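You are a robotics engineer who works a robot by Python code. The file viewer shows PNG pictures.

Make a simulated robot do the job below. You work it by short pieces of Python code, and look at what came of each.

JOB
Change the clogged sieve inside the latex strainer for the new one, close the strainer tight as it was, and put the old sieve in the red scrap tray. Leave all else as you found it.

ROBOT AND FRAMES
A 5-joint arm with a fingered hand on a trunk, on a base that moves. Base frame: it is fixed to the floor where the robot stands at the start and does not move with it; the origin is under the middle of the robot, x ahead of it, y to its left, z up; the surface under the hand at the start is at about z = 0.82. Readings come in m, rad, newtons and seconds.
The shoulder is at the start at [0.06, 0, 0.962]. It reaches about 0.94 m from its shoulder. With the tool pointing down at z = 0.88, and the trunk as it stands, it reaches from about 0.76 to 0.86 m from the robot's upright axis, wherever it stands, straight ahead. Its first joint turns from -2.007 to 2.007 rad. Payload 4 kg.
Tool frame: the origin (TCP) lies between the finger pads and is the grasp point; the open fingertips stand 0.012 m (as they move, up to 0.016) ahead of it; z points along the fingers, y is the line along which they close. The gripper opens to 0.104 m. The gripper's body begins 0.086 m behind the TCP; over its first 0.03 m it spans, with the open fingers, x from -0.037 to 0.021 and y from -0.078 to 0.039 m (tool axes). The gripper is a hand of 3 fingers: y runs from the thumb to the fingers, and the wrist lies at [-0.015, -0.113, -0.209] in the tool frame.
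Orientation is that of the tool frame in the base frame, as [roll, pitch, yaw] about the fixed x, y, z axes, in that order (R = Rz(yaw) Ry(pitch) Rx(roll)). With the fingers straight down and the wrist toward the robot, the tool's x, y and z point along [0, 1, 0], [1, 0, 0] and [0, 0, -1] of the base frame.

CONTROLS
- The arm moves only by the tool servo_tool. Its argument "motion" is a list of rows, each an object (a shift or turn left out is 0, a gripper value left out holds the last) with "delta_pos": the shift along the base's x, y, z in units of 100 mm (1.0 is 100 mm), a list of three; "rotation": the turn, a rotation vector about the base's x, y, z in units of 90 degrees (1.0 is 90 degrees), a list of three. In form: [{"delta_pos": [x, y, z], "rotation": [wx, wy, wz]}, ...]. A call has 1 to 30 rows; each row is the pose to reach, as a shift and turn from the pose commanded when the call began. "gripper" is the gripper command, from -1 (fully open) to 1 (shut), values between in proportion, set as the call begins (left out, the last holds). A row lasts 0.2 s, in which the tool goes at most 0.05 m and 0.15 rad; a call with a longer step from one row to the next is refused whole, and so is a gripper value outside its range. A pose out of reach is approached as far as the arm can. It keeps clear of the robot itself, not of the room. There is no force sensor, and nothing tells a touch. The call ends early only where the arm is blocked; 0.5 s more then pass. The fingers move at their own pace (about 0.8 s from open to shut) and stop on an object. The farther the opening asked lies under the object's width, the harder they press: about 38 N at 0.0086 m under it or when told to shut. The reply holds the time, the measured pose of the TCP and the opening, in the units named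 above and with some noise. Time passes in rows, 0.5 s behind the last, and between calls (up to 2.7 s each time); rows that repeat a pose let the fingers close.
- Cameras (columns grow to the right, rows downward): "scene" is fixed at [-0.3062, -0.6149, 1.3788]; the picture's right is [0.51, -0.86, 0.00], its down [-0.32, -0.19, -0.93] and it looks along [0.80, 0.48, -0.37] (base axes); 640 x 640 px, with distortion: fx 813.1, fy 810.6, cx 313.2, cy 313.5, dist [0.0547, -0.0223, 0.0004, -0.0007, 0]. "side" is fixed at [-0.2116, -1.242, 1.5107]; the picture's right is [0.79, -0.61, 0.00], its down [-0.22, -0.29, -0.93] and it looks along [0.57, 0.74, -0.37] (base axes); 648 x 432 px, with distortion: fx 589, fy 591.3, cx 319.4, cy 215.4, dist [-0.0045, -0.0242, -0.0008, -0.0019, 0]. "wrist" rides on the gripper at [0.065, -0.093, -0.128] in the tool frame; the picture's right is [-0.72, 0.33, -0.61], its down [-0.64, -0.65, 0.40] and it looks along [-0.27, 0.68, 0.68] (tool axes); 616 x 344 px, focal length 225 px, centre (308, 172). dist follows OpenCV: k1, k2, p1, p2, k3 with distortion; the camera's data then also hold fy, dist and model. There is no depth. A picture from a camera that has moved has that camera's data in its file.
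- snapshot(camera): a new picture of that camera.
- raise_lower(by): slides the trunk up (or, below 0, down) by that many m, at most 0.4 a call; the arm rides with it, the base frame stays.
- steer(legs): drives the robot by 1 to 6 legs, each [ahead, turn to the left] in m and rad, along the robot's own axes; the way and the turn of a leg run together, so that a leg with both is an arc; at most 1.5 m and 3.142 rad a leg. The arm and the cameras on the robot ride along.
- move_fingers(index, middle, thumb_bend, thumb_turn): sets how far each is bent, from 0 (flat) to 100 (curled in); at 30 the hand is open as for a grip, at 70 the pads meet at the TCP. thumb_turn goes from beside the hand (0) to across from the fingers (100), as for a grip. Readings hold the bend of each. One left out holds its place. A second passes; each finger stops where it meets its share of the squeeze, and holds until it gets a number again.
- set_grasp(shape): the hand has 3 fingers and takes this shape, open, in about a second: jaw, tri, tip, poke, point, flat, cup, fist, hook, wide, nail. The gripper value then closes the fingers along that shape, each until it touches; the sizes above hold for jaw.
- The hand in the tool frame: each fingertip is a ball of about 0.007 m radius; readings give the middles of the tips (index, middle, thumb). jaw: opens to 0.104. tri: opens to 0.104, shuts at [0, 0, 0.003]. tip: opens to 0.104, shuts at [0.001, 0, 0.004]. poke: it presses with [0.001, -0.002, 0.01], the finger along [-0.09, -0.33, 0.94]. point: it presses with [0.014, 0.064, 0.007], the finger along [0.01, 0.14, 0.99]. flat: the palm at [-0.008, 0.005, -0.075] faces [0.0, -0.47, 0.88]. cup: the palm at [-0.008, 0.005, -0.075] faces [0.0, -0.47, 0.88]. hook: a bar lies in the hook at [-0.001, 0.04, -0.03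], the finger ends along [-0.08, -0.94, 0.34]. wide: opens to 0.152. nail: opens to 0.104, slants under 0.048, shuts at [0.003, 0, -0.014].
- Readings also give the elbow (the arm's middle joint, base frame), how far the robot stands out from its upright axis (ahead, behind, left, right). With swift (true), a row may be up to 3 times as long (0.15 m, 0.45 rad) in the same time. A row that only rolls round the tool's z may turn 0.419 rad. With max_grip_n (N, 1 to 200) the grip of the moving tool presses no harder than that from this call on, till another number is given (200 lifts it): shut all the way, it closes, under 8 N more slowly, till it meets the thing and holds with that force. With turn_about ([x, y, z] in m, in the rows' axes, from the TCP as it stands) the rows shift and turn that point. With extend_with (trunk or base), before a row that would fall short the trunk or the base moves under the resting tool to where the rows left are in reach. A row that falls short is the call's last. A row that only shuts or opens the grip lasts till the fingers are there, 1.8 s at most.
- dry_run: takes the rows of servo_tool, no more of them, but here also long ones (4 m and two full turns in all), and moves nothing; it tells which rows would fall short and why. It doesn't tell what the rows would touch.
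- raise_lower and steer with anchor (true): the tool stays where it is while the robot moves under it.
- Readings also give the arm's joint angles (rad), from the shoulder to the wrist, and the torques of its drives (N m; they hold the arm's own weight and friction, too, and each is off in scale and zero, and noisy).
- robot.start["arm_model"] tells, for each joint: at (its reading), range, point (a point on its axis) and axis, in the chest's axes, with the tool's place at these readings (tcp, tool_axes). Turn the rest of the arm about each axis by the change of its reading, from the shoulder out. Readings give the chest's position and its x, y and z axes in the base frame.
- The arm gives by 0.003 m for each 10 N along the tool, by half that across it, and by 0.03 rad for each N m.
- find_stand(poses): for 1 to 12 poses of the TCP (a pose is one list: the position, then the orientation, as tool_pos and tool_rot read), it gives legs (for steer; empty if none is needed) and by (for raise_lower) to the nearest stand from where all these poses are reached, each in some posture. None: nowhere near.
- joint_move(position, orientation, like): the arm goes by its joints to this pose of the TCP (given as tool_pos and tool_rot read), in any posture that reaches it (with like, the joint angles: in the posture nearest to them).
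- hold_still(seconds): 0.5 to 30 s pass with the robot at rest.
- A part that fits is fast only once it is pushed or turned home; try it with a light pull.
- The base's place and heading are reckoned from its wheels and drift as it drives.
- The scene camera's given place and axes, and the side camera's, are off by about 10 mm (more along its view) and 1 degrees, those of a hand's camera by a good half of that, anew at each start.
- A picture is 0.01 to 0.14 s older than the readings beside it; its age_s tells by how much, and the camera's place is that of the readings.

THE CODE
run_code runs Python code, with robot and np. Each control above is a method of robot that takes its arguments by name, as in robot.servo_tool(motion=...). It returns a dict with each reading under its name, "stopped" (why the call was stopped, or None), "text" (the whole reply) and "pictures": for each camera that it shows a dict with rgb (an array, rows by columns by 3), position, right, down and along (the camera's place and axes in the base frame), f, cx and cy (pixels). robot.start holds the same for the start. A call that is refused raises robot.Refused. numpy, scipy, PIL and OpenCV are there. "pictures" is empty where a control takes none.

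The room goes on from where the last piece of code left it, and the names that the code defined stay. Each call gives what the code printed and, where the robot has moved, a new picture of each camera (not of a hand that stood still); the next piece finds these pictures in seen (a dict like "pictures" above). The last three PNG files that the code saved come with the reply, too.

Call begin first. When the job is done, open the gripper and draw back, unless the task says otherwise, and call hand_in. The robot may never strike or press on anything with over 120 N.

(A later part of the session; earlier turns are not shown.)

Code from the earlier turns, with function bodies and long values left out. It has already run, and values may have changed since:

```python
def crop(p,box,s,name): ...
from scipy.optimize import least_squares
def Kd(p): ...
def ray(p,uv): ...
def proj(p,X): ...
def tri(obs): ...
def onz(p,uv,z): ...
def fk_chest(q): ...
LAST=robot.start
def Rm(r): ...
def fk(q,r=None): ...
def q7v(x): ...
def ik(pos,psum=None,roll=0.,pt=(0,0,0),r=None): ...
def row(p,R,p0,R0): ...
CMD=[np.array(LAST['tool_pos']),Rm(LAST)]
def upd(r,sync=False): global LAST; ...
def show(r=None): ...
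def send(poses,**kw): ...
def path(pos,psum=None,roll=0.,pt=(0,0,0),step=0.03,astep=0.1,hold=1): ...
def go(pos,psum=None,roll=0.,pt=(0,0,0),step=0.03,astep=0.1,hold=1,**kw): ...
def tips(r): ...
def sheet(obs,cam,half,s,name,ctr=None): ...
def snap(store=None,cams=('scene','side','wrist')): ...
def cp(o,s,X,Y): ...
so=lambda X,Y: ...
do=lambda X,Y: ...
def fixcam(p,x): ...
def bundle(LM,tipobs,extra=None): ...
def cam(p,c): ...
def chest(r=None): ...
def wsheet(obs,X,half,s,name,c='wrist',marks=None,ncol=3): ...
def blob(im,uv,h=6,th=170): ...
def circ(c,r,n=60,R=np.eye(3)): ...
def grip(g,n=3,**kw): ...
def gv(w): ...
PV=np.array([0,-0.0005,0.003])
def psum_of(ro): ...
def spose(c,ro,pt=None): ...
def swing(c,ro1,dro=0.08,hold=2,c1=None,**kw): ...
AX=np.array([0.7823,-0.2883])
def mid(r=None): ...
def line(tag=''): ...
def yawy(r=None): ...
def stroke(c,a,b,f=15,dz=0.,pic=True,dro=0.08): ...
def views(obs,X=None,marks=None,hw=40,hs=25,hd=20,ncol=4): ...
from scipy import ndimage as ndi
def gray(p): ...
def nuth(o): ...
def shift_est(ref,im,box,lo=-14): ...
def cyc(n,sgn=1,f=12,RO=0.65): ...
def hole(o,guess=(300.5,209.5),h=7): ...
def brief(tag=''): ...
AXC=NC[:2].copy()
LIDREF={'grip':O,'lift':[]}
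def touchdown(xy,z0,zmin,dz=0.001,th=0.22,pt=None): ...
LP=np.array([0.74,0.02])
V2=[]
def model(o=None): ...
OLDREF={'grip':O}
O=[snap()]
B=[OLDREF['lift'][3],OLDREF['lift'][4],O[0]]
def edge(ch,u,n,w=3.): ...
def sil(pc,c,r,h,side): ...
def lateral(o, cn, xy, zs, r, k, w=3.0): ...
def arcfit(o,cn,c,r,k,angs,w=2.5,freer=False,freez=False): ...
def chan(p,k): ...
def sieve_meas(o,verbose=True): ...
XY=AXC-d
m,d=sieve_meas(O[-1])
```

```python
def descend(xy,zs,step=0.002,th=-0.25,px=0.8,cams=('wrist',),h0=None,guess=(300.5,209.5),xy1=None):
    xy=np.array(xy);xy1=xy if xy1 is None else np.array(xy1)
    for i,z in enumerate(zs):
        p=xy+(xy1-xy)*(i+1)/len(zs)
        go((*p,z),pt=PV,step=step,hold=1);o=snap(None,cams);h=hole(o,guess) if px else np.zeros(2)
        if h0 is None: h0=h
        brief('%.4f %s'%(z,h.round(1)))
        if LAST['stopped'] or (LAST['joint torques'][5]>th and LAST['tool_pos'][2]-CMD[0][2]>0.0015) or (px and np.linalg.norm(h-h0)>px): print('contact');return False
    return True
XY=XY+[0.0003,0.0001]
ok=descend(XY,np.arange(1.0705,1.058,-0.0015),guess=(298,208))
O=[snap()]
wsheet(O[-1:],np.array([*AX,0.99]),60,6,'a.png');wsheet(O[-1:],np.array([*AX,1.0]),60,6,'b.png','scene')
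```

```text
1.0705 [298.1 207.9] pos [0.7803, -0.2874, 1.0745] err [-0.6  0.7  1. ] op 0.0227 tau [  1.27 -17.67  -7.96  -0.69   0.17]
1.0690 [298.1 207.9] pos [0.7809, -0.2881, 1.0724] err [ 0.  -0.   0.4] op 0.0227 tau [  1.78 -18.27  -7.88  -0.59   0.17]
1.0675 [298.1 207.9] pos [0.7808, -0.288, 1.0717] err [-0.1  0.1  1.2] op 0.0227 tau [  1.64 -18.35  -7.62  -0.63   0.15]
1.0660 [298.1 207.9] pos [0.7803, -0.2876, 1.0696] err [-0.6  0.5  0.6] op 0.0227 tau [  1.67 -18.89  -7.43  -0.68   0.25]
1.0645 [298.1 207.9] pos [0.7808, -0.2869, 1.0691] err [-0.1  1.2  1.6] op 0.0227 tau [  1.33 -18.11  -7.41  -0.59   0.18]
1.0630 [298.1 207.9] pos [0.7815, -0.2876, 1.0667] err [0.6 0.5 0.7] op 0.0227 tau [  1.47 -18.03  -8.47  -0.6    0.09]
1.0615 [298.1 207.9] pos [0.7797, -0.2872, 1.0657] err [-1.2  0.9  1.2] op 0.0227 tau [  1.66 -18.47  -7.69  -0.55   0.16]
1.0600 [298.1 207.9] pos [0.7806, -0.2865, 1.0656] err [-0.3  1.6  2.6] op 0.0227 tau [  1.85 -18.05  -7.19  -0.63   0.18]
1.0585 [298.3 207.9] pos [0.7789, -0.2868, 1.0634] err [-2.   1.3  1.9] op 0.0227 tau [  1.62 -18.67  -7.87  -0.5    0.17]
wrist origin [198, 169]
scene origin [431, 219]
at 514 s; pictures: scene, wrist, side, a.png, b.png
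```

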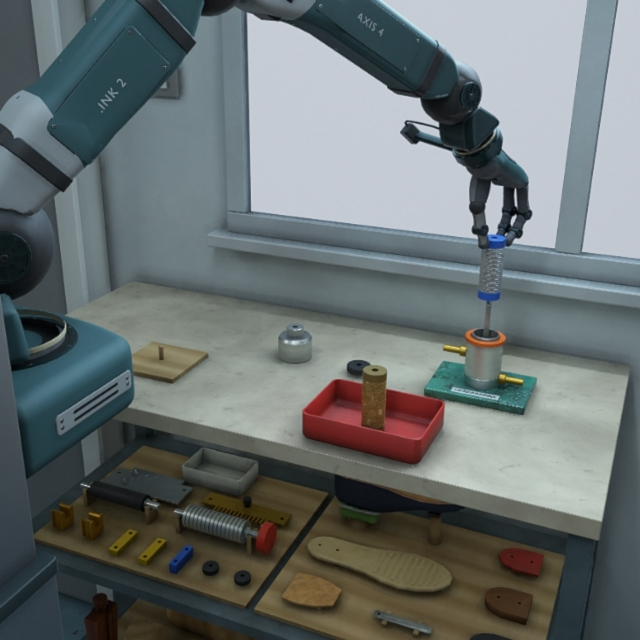

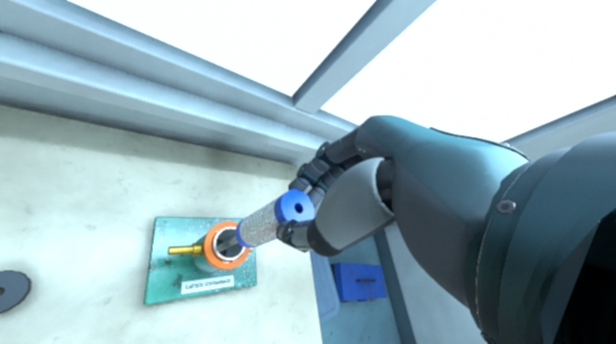

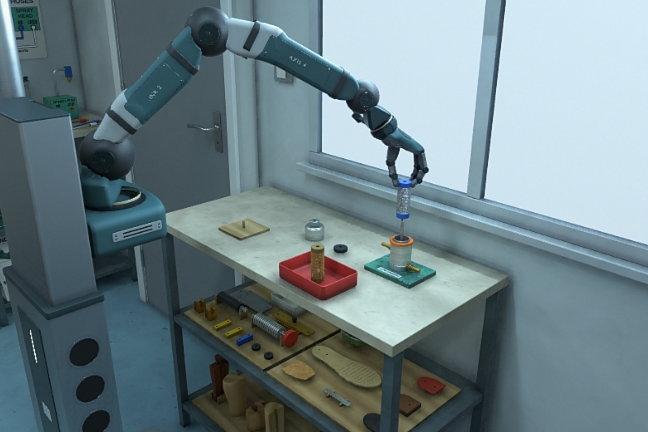

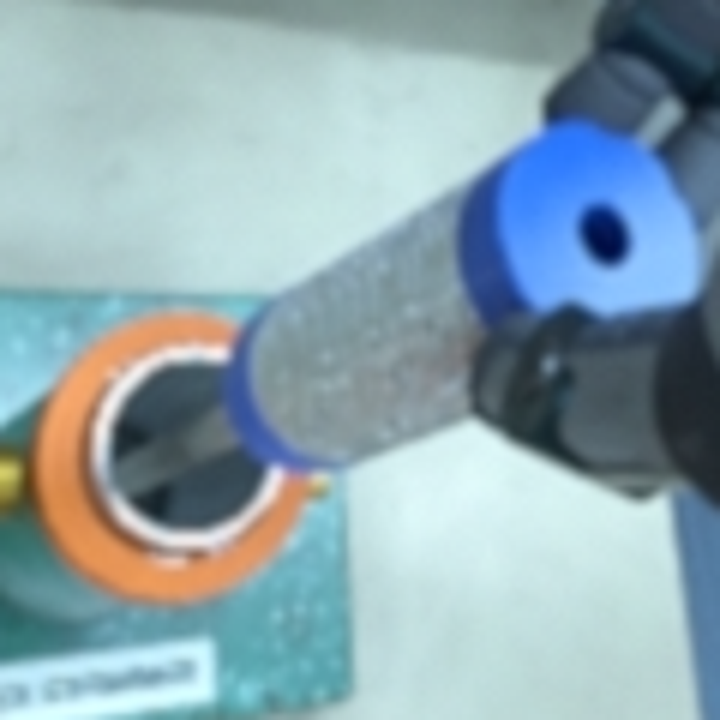

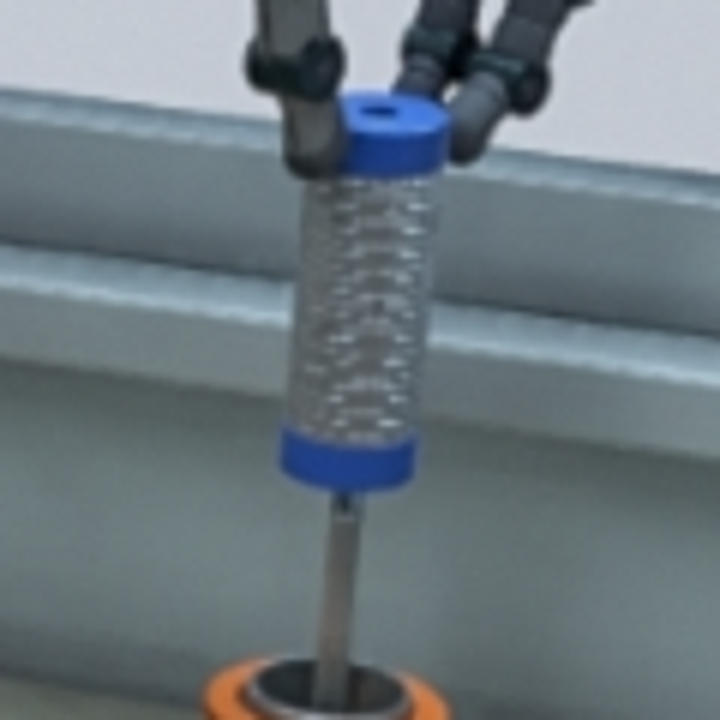

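```python
ok=descend(XY,np.arange(1.055,1.004,-0.005),step=0.0025,guess=(298,208),xy1=XY+[0.0004,0.0002])
XY=XY+[0.0004,0.0002]
O=[snap()]
def top_meas(o,r=0.016,dz=-0.0008,guess=(298,208)):
    zt=o['r']['tool_pos'][2]+dz
    pc=cam(o['wrist'],'wrist');tp=onz(pc,hole(o,guess),zt)
    A=[np.array([0.894,0.446])];y=[(tp[:2]-AX)@A[0]*1e3]
    for cn,wt,off in (('scene',1,-0.2),('side',0.5,-0.6)):
        pc=cam(o[cn],cn);u=proj(pc,[*AX,zt])[0];g=gray(o[cn]) if cn=='x' else o[cn]['rgb'][...,2].astype(float)
        x,yv=int(round(u[0])),int(round(u[1]));hx,hy=(5,2) if cn=='scene' else (3,1)
        s=g[yv-hy:yv+hy+1,x-hx:x+hx+1];w=np.clip((np.percentile(s,75)+s.min())/2-s,0,None);Y,X=np.mgrid[yv-hy:yv+hy+1,x-hx:x+hx+1]
        uv=np.array([(w*X).sum(),(w*Y).sum()])/w.sum()
        o_,v=ray(pc,uv);l=np.array([v[1],-v[0]]);l/=np.linalg.norm(l);e=(o_[:2]-AX)@l*1e3-off
        A.append(l*wt);y.append(e*wt)
    d=np.linalg.lstsq(np.array(A),np.array(y),rcond=None)[0];print('top offsets',np.round(y,2),'=>',d.round(2));return d/1e3
top_meas(O[0])
wsheet(O[-1:],np.array([*AX,0.97]),60,6,'a.png');wsheet(O[-1:],np.array([*AX,0.97]),60,6,'b.png','scene')
```

```text
1.0550 [298.8 208.2] pos [0.7803, -0.2873, 1.0591] err [-0.6  0.7  1.1] op 0.0227 tau [  1.82 -18.06  -7.66  -0.7    0.15]
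1.0500 [298.5 208.1] pos [0.7798, -0.2884, 1.054] err [-1.1 -0.4  1. ] op 0.0227 tau [  1.41 -18.26  -7.65  -0.54   0.16]
1.0450 [298.3 208.1] pos [0.7795, -0.2872, 1.0482] err [-1.5  0.8  0.2] op 0.0231 tau [  1.68 -18.16  -8.09  -0.68   0.11]
1.0400 [298.3 208.1] pos [0.779, -0.288, 1.0442] err [-2.  -0.   1.2] op 0.0232 tau [  1.42 -18.36  -7.53  -0.59   0.15]
1.0350 [298.3 208.1] pos [0.7796, -0.2867, 1.0384] err [-1.4  1.3  0.4] op 0.0234 tau [  1.62 -18.19  -7.12  -0.65   0.22]
1.0300 [298.3 208.1] pos [0.7797, -0.2872, 1.0344] err [-1.4  0.7  1.4] op 0.0234 tau [  1.68 -18.84  -7.66  -0.64   0.21]
1.0250 [298.8 208.2] pos [0.7794, -0.2882, 1.0285] err [-1.7 -0.3  0.5] op 0.0233 tau [  1.6  -18.68  -7.63  -0.54   0.21]
1.0200 [298.9 208.3] pos [0.7794, -0.2871, 1.024] err [-1.8  0.8  1. ] op 0.0233 tau [  1.08 -18.58  -7.14  -0.67   0.24]
1.0150 [298.9 208.3] pos [0.7793, -0.2879, 1.0184] err [-1.9 -0.   0.4] op 0.0233 tau [  2.19 -18.8   -8.15  -0.45   0.2 ]
1.0100 [298.9 208.3] pos [0.7807, -0.287, 1.014] err [-0.5  0.9  1. ] op 0.0233 tau [  1.49 -19.07  -7.62  -0.57   0.18]
1.0050 [298.9 208.3] pos [0.7796, -0.2871, 1.008] err [-1.7  0.8  0. ] op 0.0233 tau [  2.12 -18.27  -6.6   -0.6    0.21]
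top offsets [-0.77 -0.57 -0.49] => [-1.02  0.3 ]
wrist origin [214, 160]
scene origin [429, 238]
at 524 s; pictures: scene, wrist, side, a.png, b.png
```

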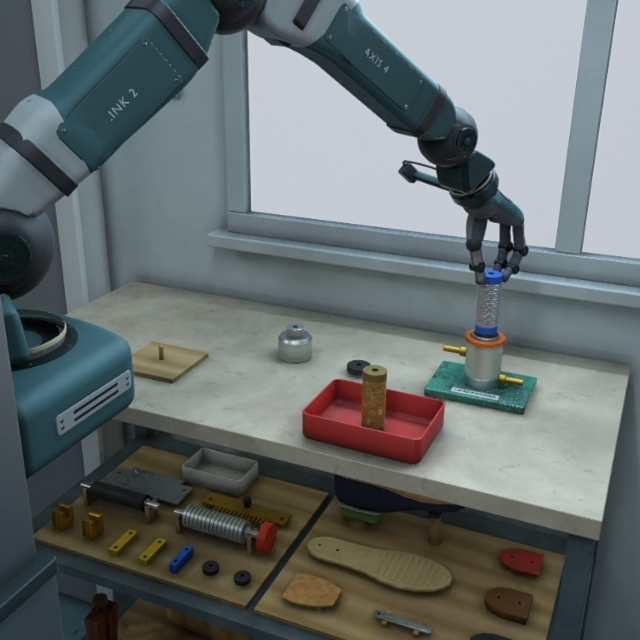

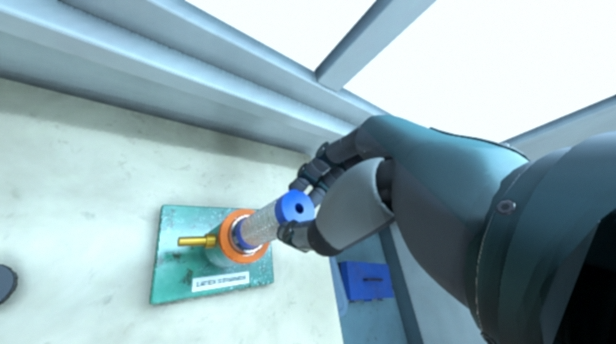

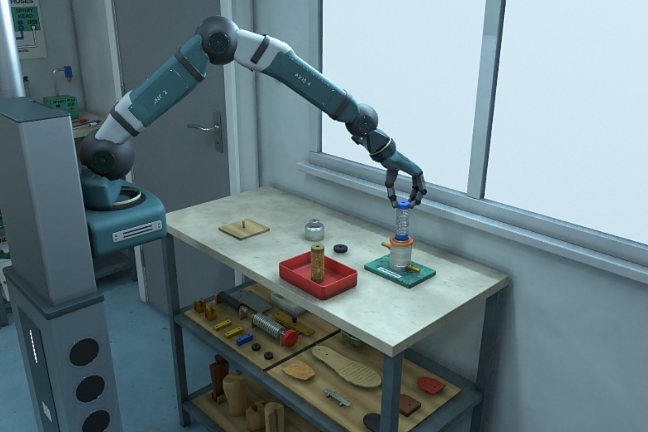

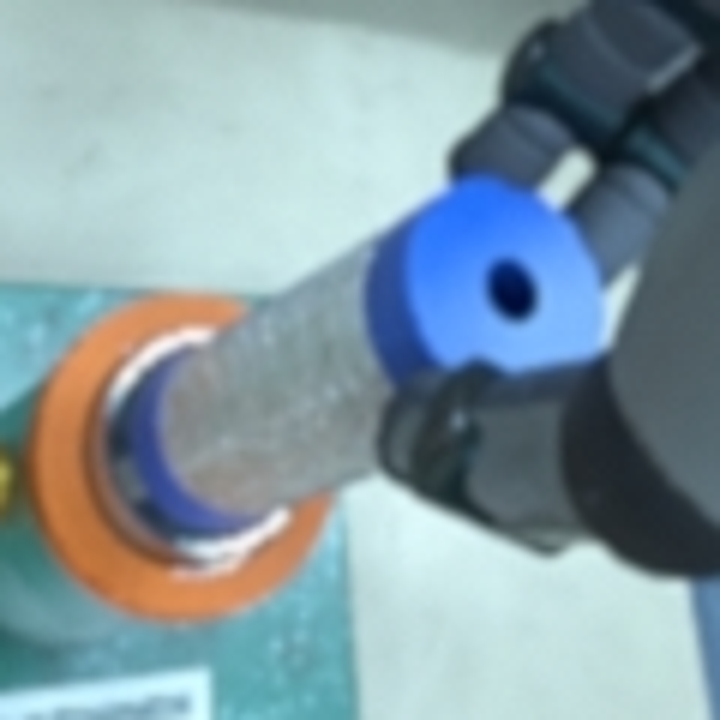

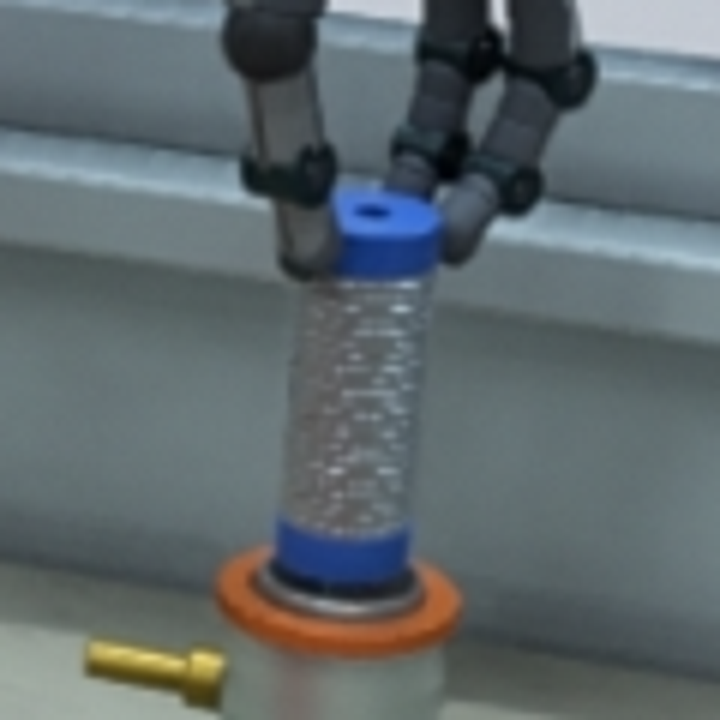

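```python
XY=XY+[0.0008,-0.0002]
ok=descend(XY,np.arange(1.003,0.984,-0.002),guess=(298,208),px=1.2)
if ok: ok=descend(XY,np.arange(0.982,0.969,-0.003),px=0)
O=[snap()]
wsheet(O[-1:],np.array([*AX,0.96]),60,6,'a.png');wsheet(O[-1:],np.array([*AX,0.96]),60,6,'b.png','scene')
```

```text
1.0030 [298.6 208.2] pos [0.7808, -0.2861, 1.0084] err [-1.3  2.   2.4] op 0.0231 tau [  1.23 -18.74  -7.23  -0.61   0.19]
1.0010 [298.6 208.2] pos [0.7806, -0.2872, 1.005] err [-1.5  0.9  1. ] op 0.0231 tau [  1.41 -18.25  -7.53  -0.6    0.16]
0.9990 [298.6 208.2] pos [0.7809, -0.2868, 1.0024] err [-1.2  1.3  0.4] op 0.0231 tau [  1.32 -18.67  -7.78  -0.6    0.11]
0.9970 [298.6 208.2] pos [0.7806, -0.2876, 1.001] err [-1.5  0.5  1. ] op 0.0231 tau [  1.29 -19.11  -7.16  -0.65   0.19]
0.9950 [298.6 208.2] pos [0.7812, -0.2871, 0.9999] err [-0.9  1.   1.9] op 0.0231 tau [  1.21 -19.31  -7.28  -0.69   0.18]
0.9930 [298.7 208.4] pos [0.7804, -0.2877, 0.996] err [-1.7  0.4  0. ] op 0.0231 tau [  1.61 -18.94  -7.08  -0.59   0.21]
0.9910 [299.  208.5] pos [0.7819, -0.2871, 0.9944] err [-0.2  1.   0.4] op 0.0231 tau [  1.9  -18.53  -7.13  -0.59   0.21]
0.9890 [299.  208.5] pos [0.7813, -0.2867, 0.9924] err [-0.8  1.4  0.4] op 0.0231 tau [  1.6  -18.79  -7.34  -0.64   0.23]
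0.9870 [299.  208.5] pos [0.7801, -0.2873, 0.9899] err [-2.   0.8 -0.1] op 0.0231 tau [  1.38 -19.13  -6.75  -0.58   0.18]
0.9850 [298.9 208.4] pos [0.7806, -0.2874, 0.9878] err [-1.5  0.7 -0.2] op 0.0231 tau [  1.69 -18.42  -7.72  -0.6    0.09]
0.9820 [0. 0.] pos [0.7816, -0.2881, 0.9855] err [-0.5 -0.   0.5] op 0.0231 tau [  1.52 -18.89  -6.99  -0.59   0.2 ]
0.9790 [0. 0.] pos [0.7804, -0.2877, 0.9835] err [-1.7  0.4  1.5] op 0.0231 tau [  1.78 -18.83  -7.21  -0.6    0.23]
0.9760 [0. 0.] pos [0.7811, -0.2883, 0.9811] err [-1.  -0.2  2.1] op 0.0231 tau [  1.82 -19.21  -7.4   -0.53   0.16]
0.9730 [0. 0.] pos [0.78, -0.2888, 0.9774] err [-2.1 -0.7  1.4] op 0.0231 tau [  1.88 -18.72  -7.2   -0.52   0.19]
0.9700 [0. 0.] pos [0.7798, -0.2871, 0.9747] err [-2.3  1.   1.7] op 0.0231 tau [  0.91 -19.69  -6.74  -0.64   0.23]
wrist origin [228, 154]
scene origin [428, 245]
at 534 s; pictures: scene, wrist, side, a.png, b.png
```

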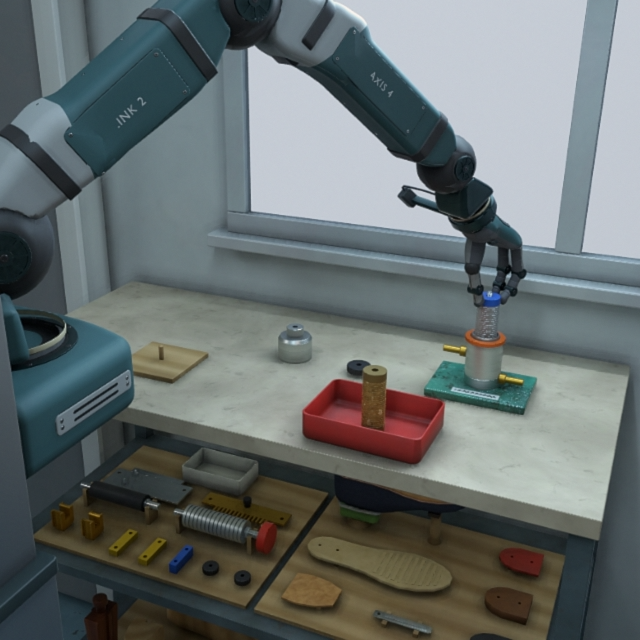

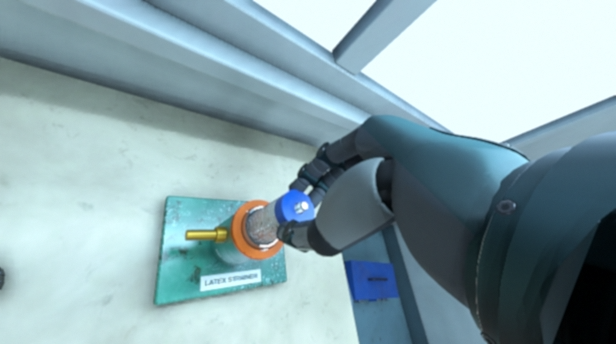

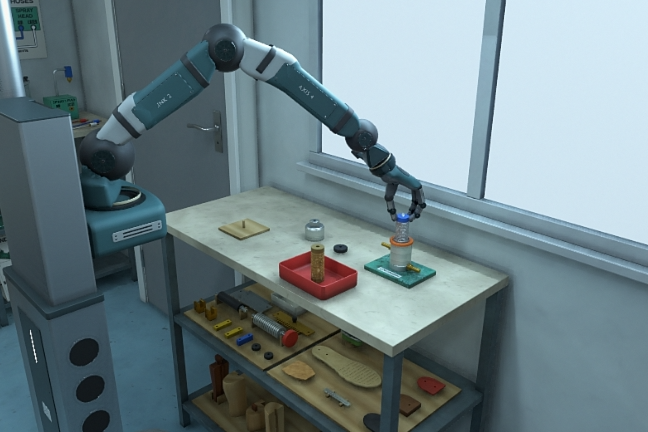

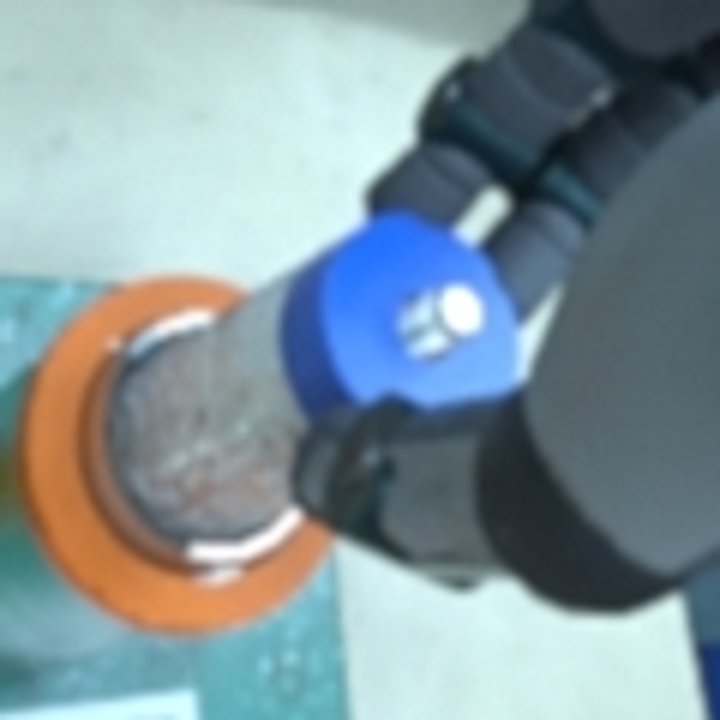

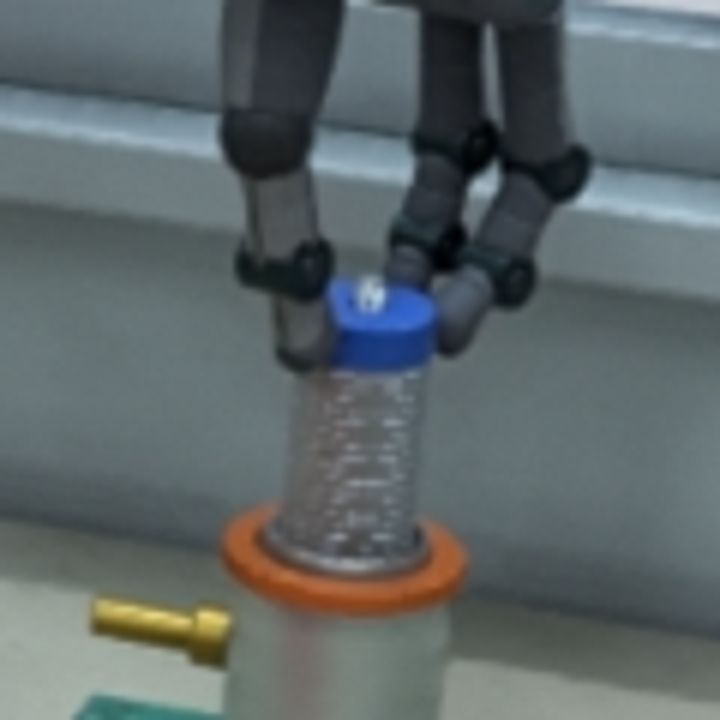

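```python
ok=descend(XY,np.arange(0.965,0.944,-0.005),step=0.0025,px=0,cams=())
if ok:
    z=touchdown(XY,0.942,0.931,th=0.28);print(z)
    if z is not None:
        go((*XY,z+0.001),pt=PV,hold=1);grip(gv(0.036),3);grip(gv(0.055),3);O=[snap()]
        go((*XY,1.0),pt=PV,step=0.01,hold=0);go((*AXC,1.04),pt=PV,hold=2);snap(O)
        crop(np.hstack([x['scene']['rgb'][280:360,455:520] for x in (V2[-1],O[-1])]),(0,0,130,80),10,'b.png')
        wsheet([V2[-1],O[-1]],np.array([*AX,0.94]),40,7,'a.png')
```

```text
0.9650 [0. 0.] pos [0.7802, -0.287, 0.9688] err [-1.9  1.1  0.8] op 0.0231 tau [  1.24 -19.03  -6.69  -0.63   0.19]
0.9600 [0. 0.] pos [0.7806, -0.2882, 0.9642] err [-1.5 -0.1  1.2] op 0.0231 tau [  1.99 -18.51  -7.41  -0.65   0.15]
0.9550 [0. 0.] pos [0.7801, -0.2877, 0.9582] err [-2.   0.4  0.2] op 0.0231 tau [  1.48 -19.23  -7.17  -0.61   0.12]
0.9500 [0. 0.] pos [0.7803, -0.2882, 0.9546] err [-1.8 -0.1  1.6] op 0.0231 tau [  1.94 -19.21  -6.97  -0.64   0.12]
0.9450 [0. 0.] pos [0.78, -0.2882, 0.9489] err [-2.1 -0.1  0.9] op 0.0231 tau [  1.25 -19.15  -7.27  -0.62   0.12]
0.942 pos [0.7799, -0.2862, 0.9483] err [-2.2  1.9  3.3] op 0.0228 tau [  1.28 -19.85  -6.93  -0.61   0.15]
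0.941 pos [0.7801, -0.2896, 0.9445] err [-2.  -1.5  0.5] op 0.0228 tau [  1.71 -18.87  -7.02  -0.62   0.11]
0.94 pos [0.7808, -0.2895, 0.9438] err [-1.3 -1.4  0.8] op 0.0228 tau [  1.63 -19.23  -6.85  -0.53   0.2 ]
0.939 pos [0.7808, -0.2895, 0.9438] err [-1.3 -1.4  1.8] op 0.0229 tau [  1.51 -20.09  -6.59  -0.54   0.26]
0.938 pos [0.7808, -0.2879, 0.9412] err [-1.3  0.2  0.2] op 0.0229 tau [  1.62 -19.69  -6.99  -0.54   0.21]
0.937 pos [0.7817, -0.2873, 0.9411] err [-0.4  0.8  1.1] op 0.0229 tau [  1.44 -19.64  -6.99  -0.57   0.19]
0.936 pos [0.7795, -0.2878, 0.9411] err [-2.6  0.3  2.1] op 0.0228 tau [  2.16 -19.57  -7.05  -0.37   0.1 ]
0.935 pos [0.7795, -0.2881, 0.9409] err [-2.6 -0.   2.9] op 0.0228 tau [  1.62 -17.94  -6.08  -0.34   0.21]
0.934 pos [0.7796, -0.288, 0.9407] err [-2.5  0.1  3.7] op 0.0228 tau [  1.58 -16.68  -5.27  -0.2    0.16]
0.9339999999999999
wrist origin [204, 196]
wrist origin [205, 195]
at 549 s; pictures: scene, wrist, side, b.png, a.png
```

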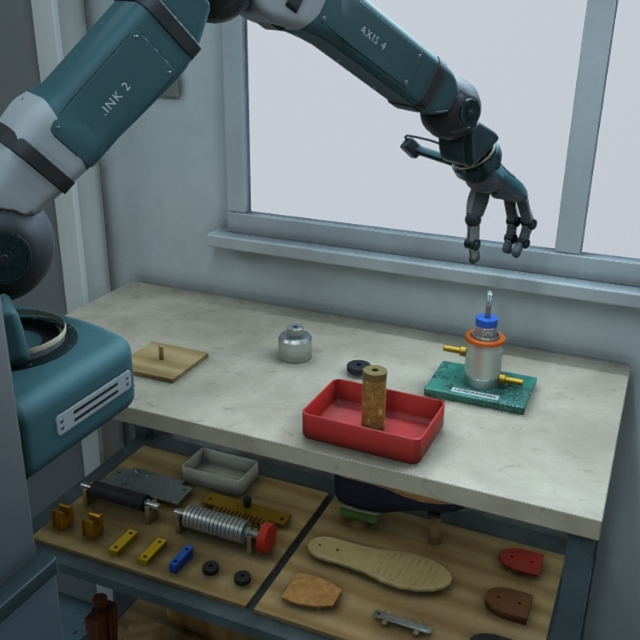

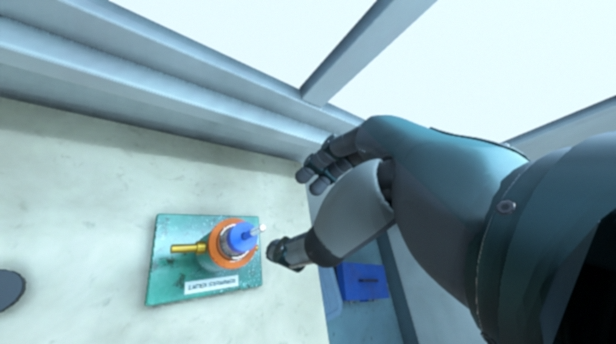

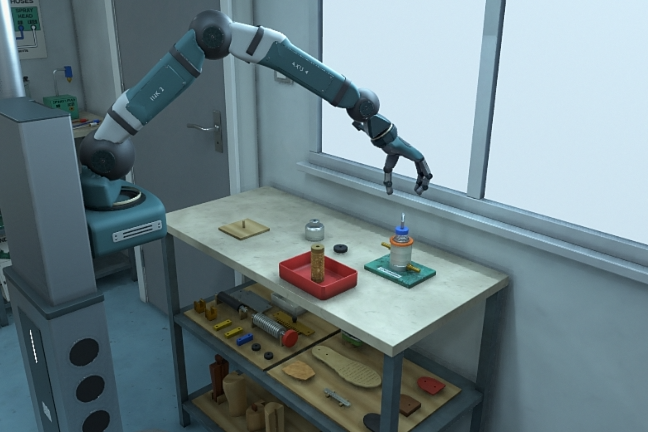

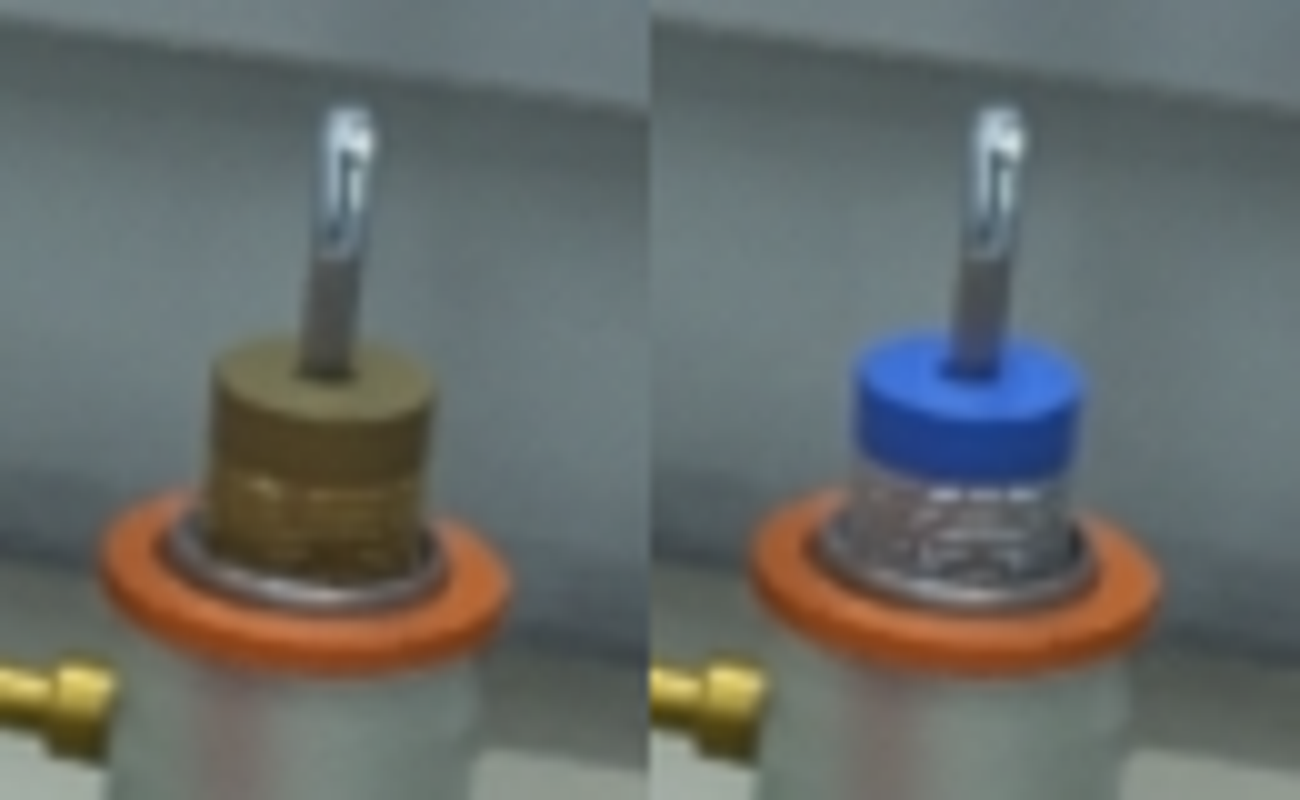

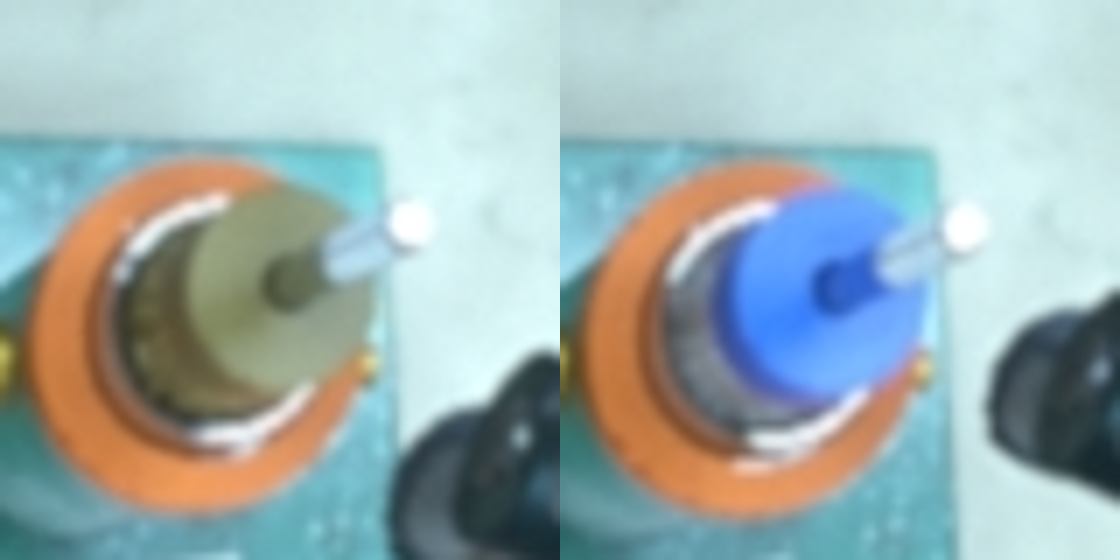

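```python
grip(gv(0.078),2);go((*LP,1.03),pt=PV,hold=0);go((*LP,0.90),pt=PV,hold=0);go((*LP,0.8485),pt=PV,step=0.008,hold=3);brief();O=[snap()]
grip(gv(0.062),3);grip(1,6,max_grip_n=8);grip(1,3,max_grip_n=15);brief();print(LAST['fingertips']);snap(O)
go((*LP,0.875),pt=PV,step=0.005,hold=2);brief();snap(O)
B=[LIDREF['grip'][0],LIDREF['down'],O[0],LIDREF['lift'][2],O[1],O[2]]
ims=[x['wrist']['rgb'][160:270,235:345] for x in B]
crop(np.vstack([np.hstack(ims[:3]),np.hstack(ims[3:])]),(0,0,330,220),4,'a.png')
```

```text
pos [0.7385, 0.0204, 0.8522] err [-2.   0.4  0.7] op 0.0773 tau [  1.45 -17.47  -4.33  -0.61   0.15]
 pos [0.7385, 0.0204, 0.8521] err [-2.   0.4  0.6] op 0.0468 tau [  1.7  -16.94  -4.88  -0.45   0.21]
[[0.0087, 0.03, 0.0039], [-0.0086, 0.0305, 0.0033], [0.0001, -0.0314, 0.0029]]
 pos [0.7403, 0.0222, 0.8793] err [-0.2  2.2  1.3] op 0.0468 tau [  1.61 -17.56  -5.33  -0.64   0.18]
at 562 s; pictures: scene, wrist, side, a.png
```

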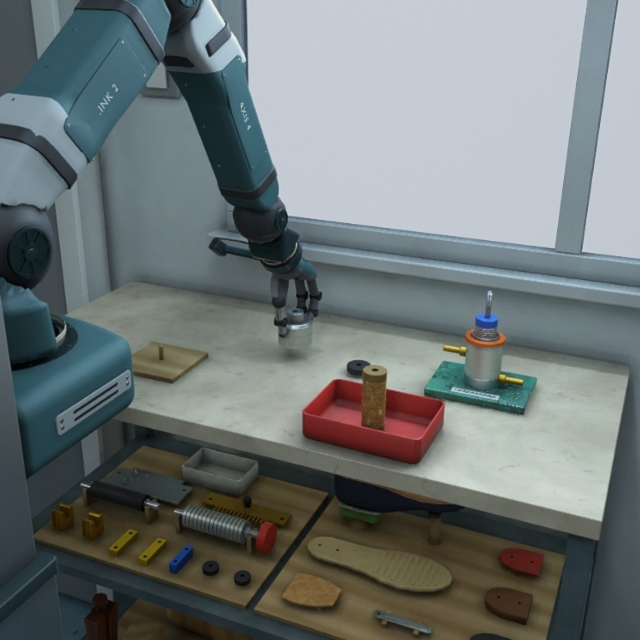

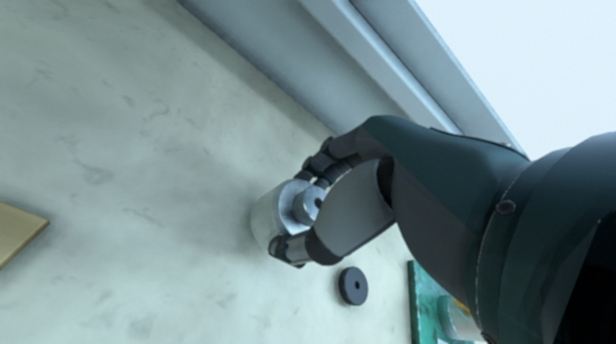

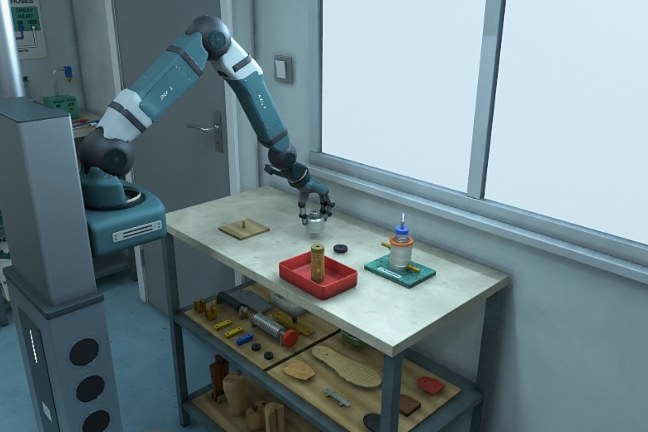

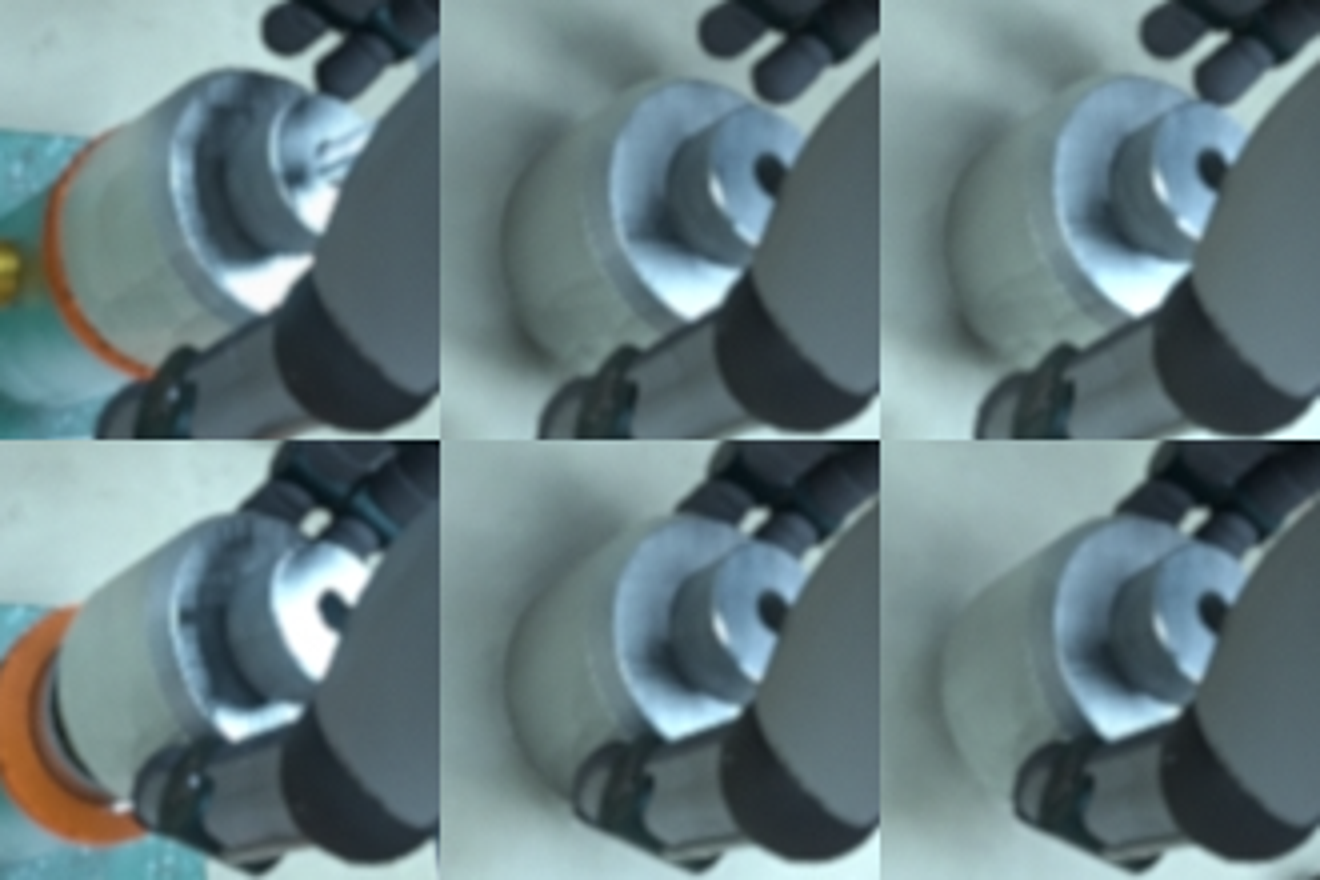

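```python
go((*LP,1.045),pt=PV,step=0.015,hold=0);go((*AXC,1.045),pt=PV,step=0.018,hold=1);go((*AXC,1.02),pt=PV,step=0.008,hold=2);brief();O=[snap()]
def lid_meas(o):
    zt=o['r']['tool_pos'][2]-0.003+0.0245   # top of the neck
    A=[];y=[]
    for cn,wt,off in (('scene',1,-0.2),('side',0.5,-0.6)):
        pc=cam(o[cn],cn);u=proj(pc,[*AX,zt])[0];g=gray(o[cn])
        x,yv=int(round(u[0])),int(round(u[1]));hx,hy=(5,2) if cn=='scene' else (3,1)
        s=g[yv-hy:yv+hy+1,x-hx:x+hx+1];w=np.clip((np.percentile(s,75)+s.min())/2-s,0,None);Y,X=np.mgrid[yv-hy:yv+hy+1,x-hx:x+hx+1]
        uv=np.array([(w*X).sum(),(w*Y).sum()])/w.sum()
        o_,v=ray(pc,uv);l=np.array([v[1],-v[0]]);l/=np.linalg.norm(l);e=(o_[:2]-AX)@l*1e3-off
        A.append(l*wt);y.append(e*wt)
    d=np.linalg.lstsq(np.array(A),np.array(y),rcond=None)[0]
    print('z',o['r']['tool_pos'],'scene/side',(np.array(y)/[1,.5]).round(2),'=>',d.round(2))
    return d/1e3
for o in LIDREF['lift'][2:]+O: lid_meas(o)
go((*AXC,0.987),pt=PV,step=0.004,hold=2);brief();snap(O);lid_meas(O[-1])
B=[LIDREF['lift'][2],LIDREF['lift'][3],O[-1]]
crop(np.hstack([x['wrist']['rgb'][160:280,215:345] for x in B]),(0,0,390,120),4,'a.png')
crop(np.hstack([x['scene']['rgb'][255:355,455:530] for x in B]),(0,0,225,100),7,'b.png')
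```

```text
pos [0.7818, -0.2881, 1.0217] err [-0.6 -0.4 -1.3] op 0.0464 tau [  1.38 -19.97  -8.71  -0.7    0.14]
z [0.7827, -0.2875, 0.9713] scene/side [ 0.48 -0.02] => [-0.81 -0.74]
z [0.7815, -0.2871, 0.9884] scene/side [-0.8  -1.04] => [-0.93  0.55]
z [0.781, -0.2876, 1.0093] scene/side [ 0.16 -1.13] => [-2.63 -0.96]
z [0.7823, -0.2873, 1.0343] scene/side [-0.17 -0.83] => [-1.47 -0.26]
z [0.7818, -0.2881, 1.0217] scene/side [-0.73 -0.35] => [0.42 0.89]
 pos [0.7808, -0.2873, 0.9913] err [-1.6  0.4  1.3] op 0.0464 tau [  1.12 -19.75  -7.91  -0.72   0.18]
z [0.7808, -0.2873, 0.9913] scene/side [ 1.26 -0.36] => [-2.73 -2.13]
at 573 s; pictures: scene, wrist, side, a.png, b.png
```

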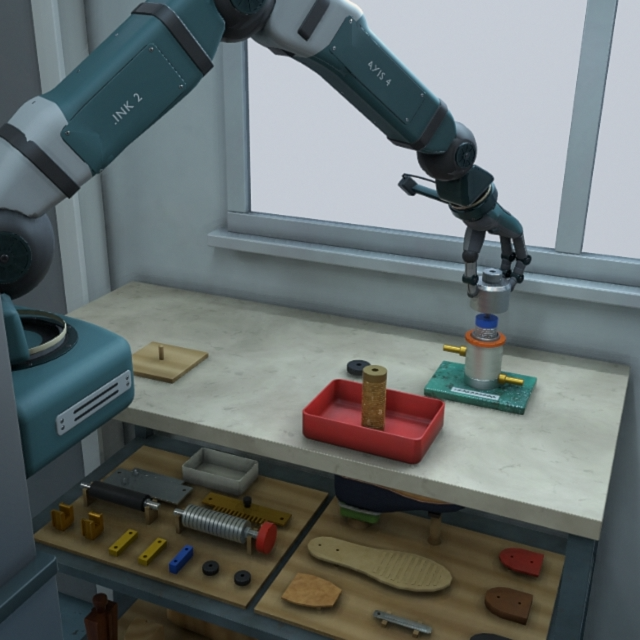

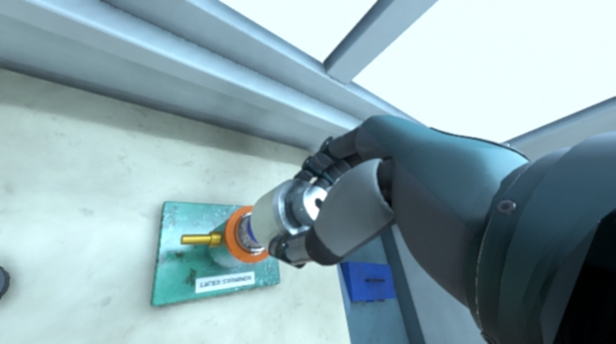

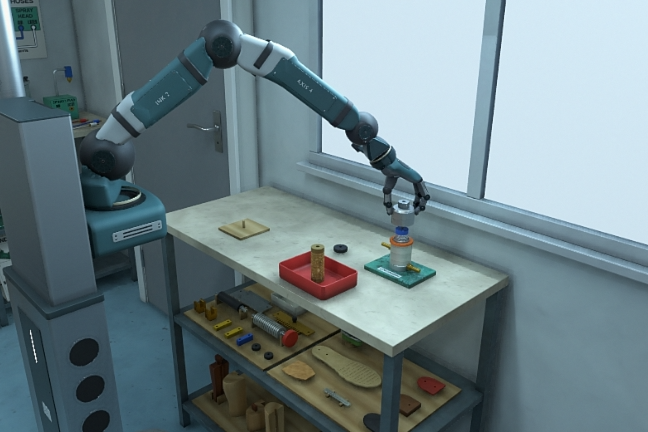

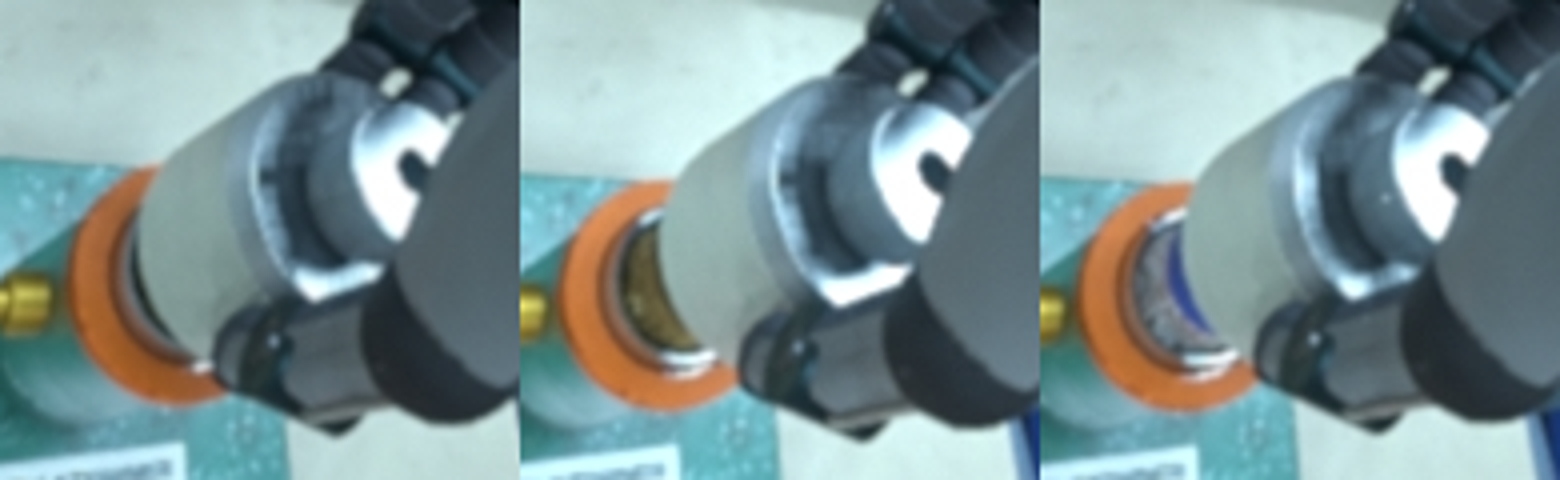

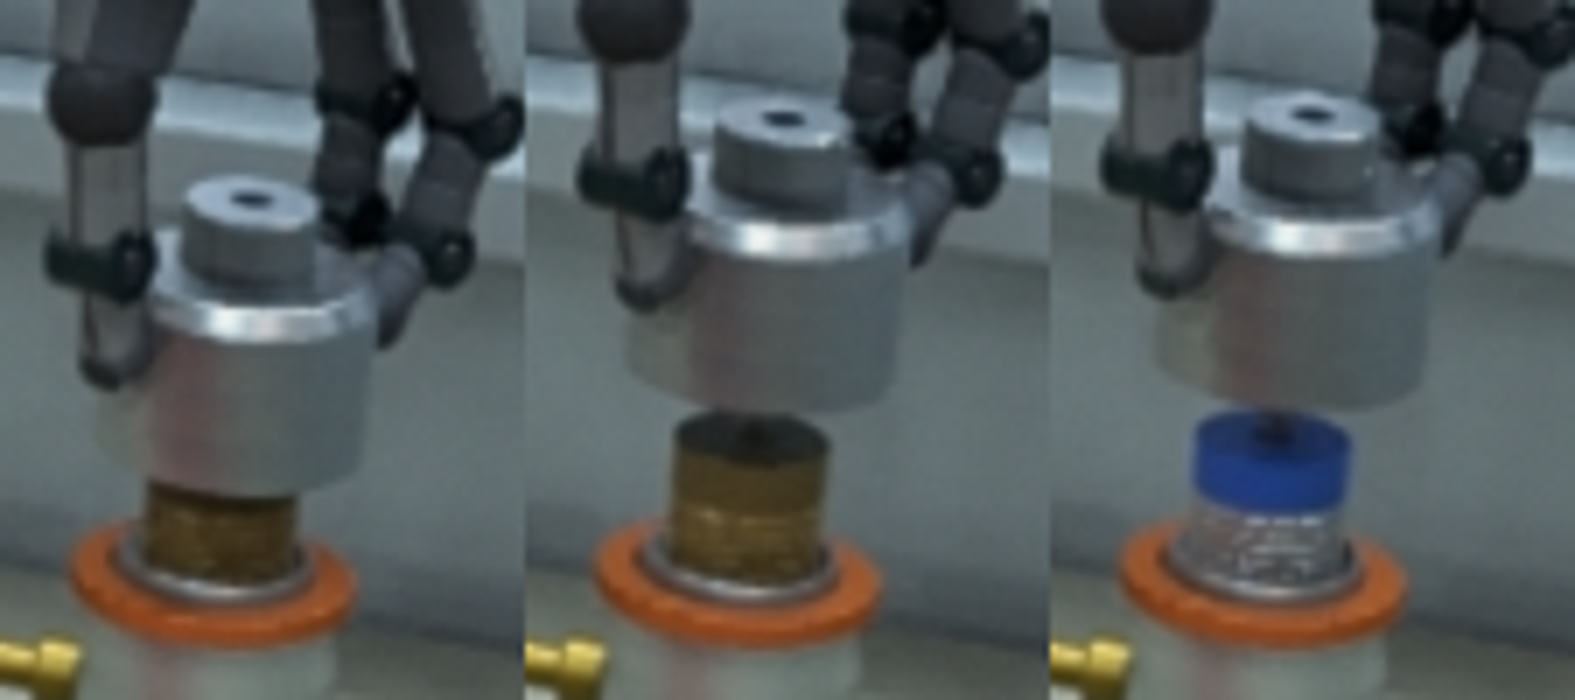

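```python
XY=AXC+[0.0003,0.0004]
ok=descend(XY,np.arange(0.985,0.966,-0.0015),px=0,cams=(),th=-0.35)
O=[snap()]
B=[LIDREF['lift'][2],O[-1]]
crop(np.hstack([x['wrist']['rgb'][160:280,215:345] for x in B]),(0,0,260,120),4,'a.png')
crop(np.hstack([x['scene']['rgb'][255:355,455:530] for x in B]),(0,0,150,100),7,'b.png')
```

```text
0.9850 [0. 0.] pos [0.7816, -0.2868, 0.9903] err [-1.1  0.5  2.3] op 0.0464 tau [  1.7  -19.73  -7.38  -0.74   0.19]
0.9835 [0. 0.] pos [0.7795, -0.2878, 0.9873] err [-3.2 -0.5  0.8] op 0.0464 tau [  1.68 -20.14  -7.32  -0.81   0.17]
0.9820 [0. 0.] pos [0.7807, -0.2863, 0.986] err [-2.  1.  1.] op 0.0464 tau [  1.65 -19.39  -8.36  -0.6    0.21]
0.9805 [0. 0.] pos [0.7812, -0.2861, 0.984] err [-1.5  1.2  0.5] op 0.0464 tau [  1.63 -19.66  -7.32  -0.77   0.2 ]
0.9790 [0. 0.] pos [0.7817, -0.2875, 0.983] err [-1.  -0.2  1. ] op 0.0464 tau [  1.62 -20.01  -7.67  -0.81   0.18]
0.9775 [0. 0.] pos [0.7815, -0.2867, 0.9824] err [-1.2  0.6  1.9] op 0.0464 tau [  1.77 -19.72  -8.07  -0.75   0.18]
0.9760 [0. 0.] pos [0.7827, -0.287, 0.9805] err [-0.   0.3  1.5] op 0.0464 tau [  1.33 -19.91  -7.76  -0.65   0.22]
0.9745 [0. 0.] pos [0.7815, -0.2859, 0.9783] err [-1.2  1.4  0.8] op 0.0464 tau [  1.2  -18.22  -6.62  -0.29   0.15]
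0.9730 [0. 0.] pos [0.7816, -0.2859, 0.9781] err [-1.1  1.4  2.1] op 0.0469 tau [  1.72 -17.56  -6.13  -0.27   0.16]
contact
at 578 s; pictures: scene, wrist, side, a.png, b.png
```

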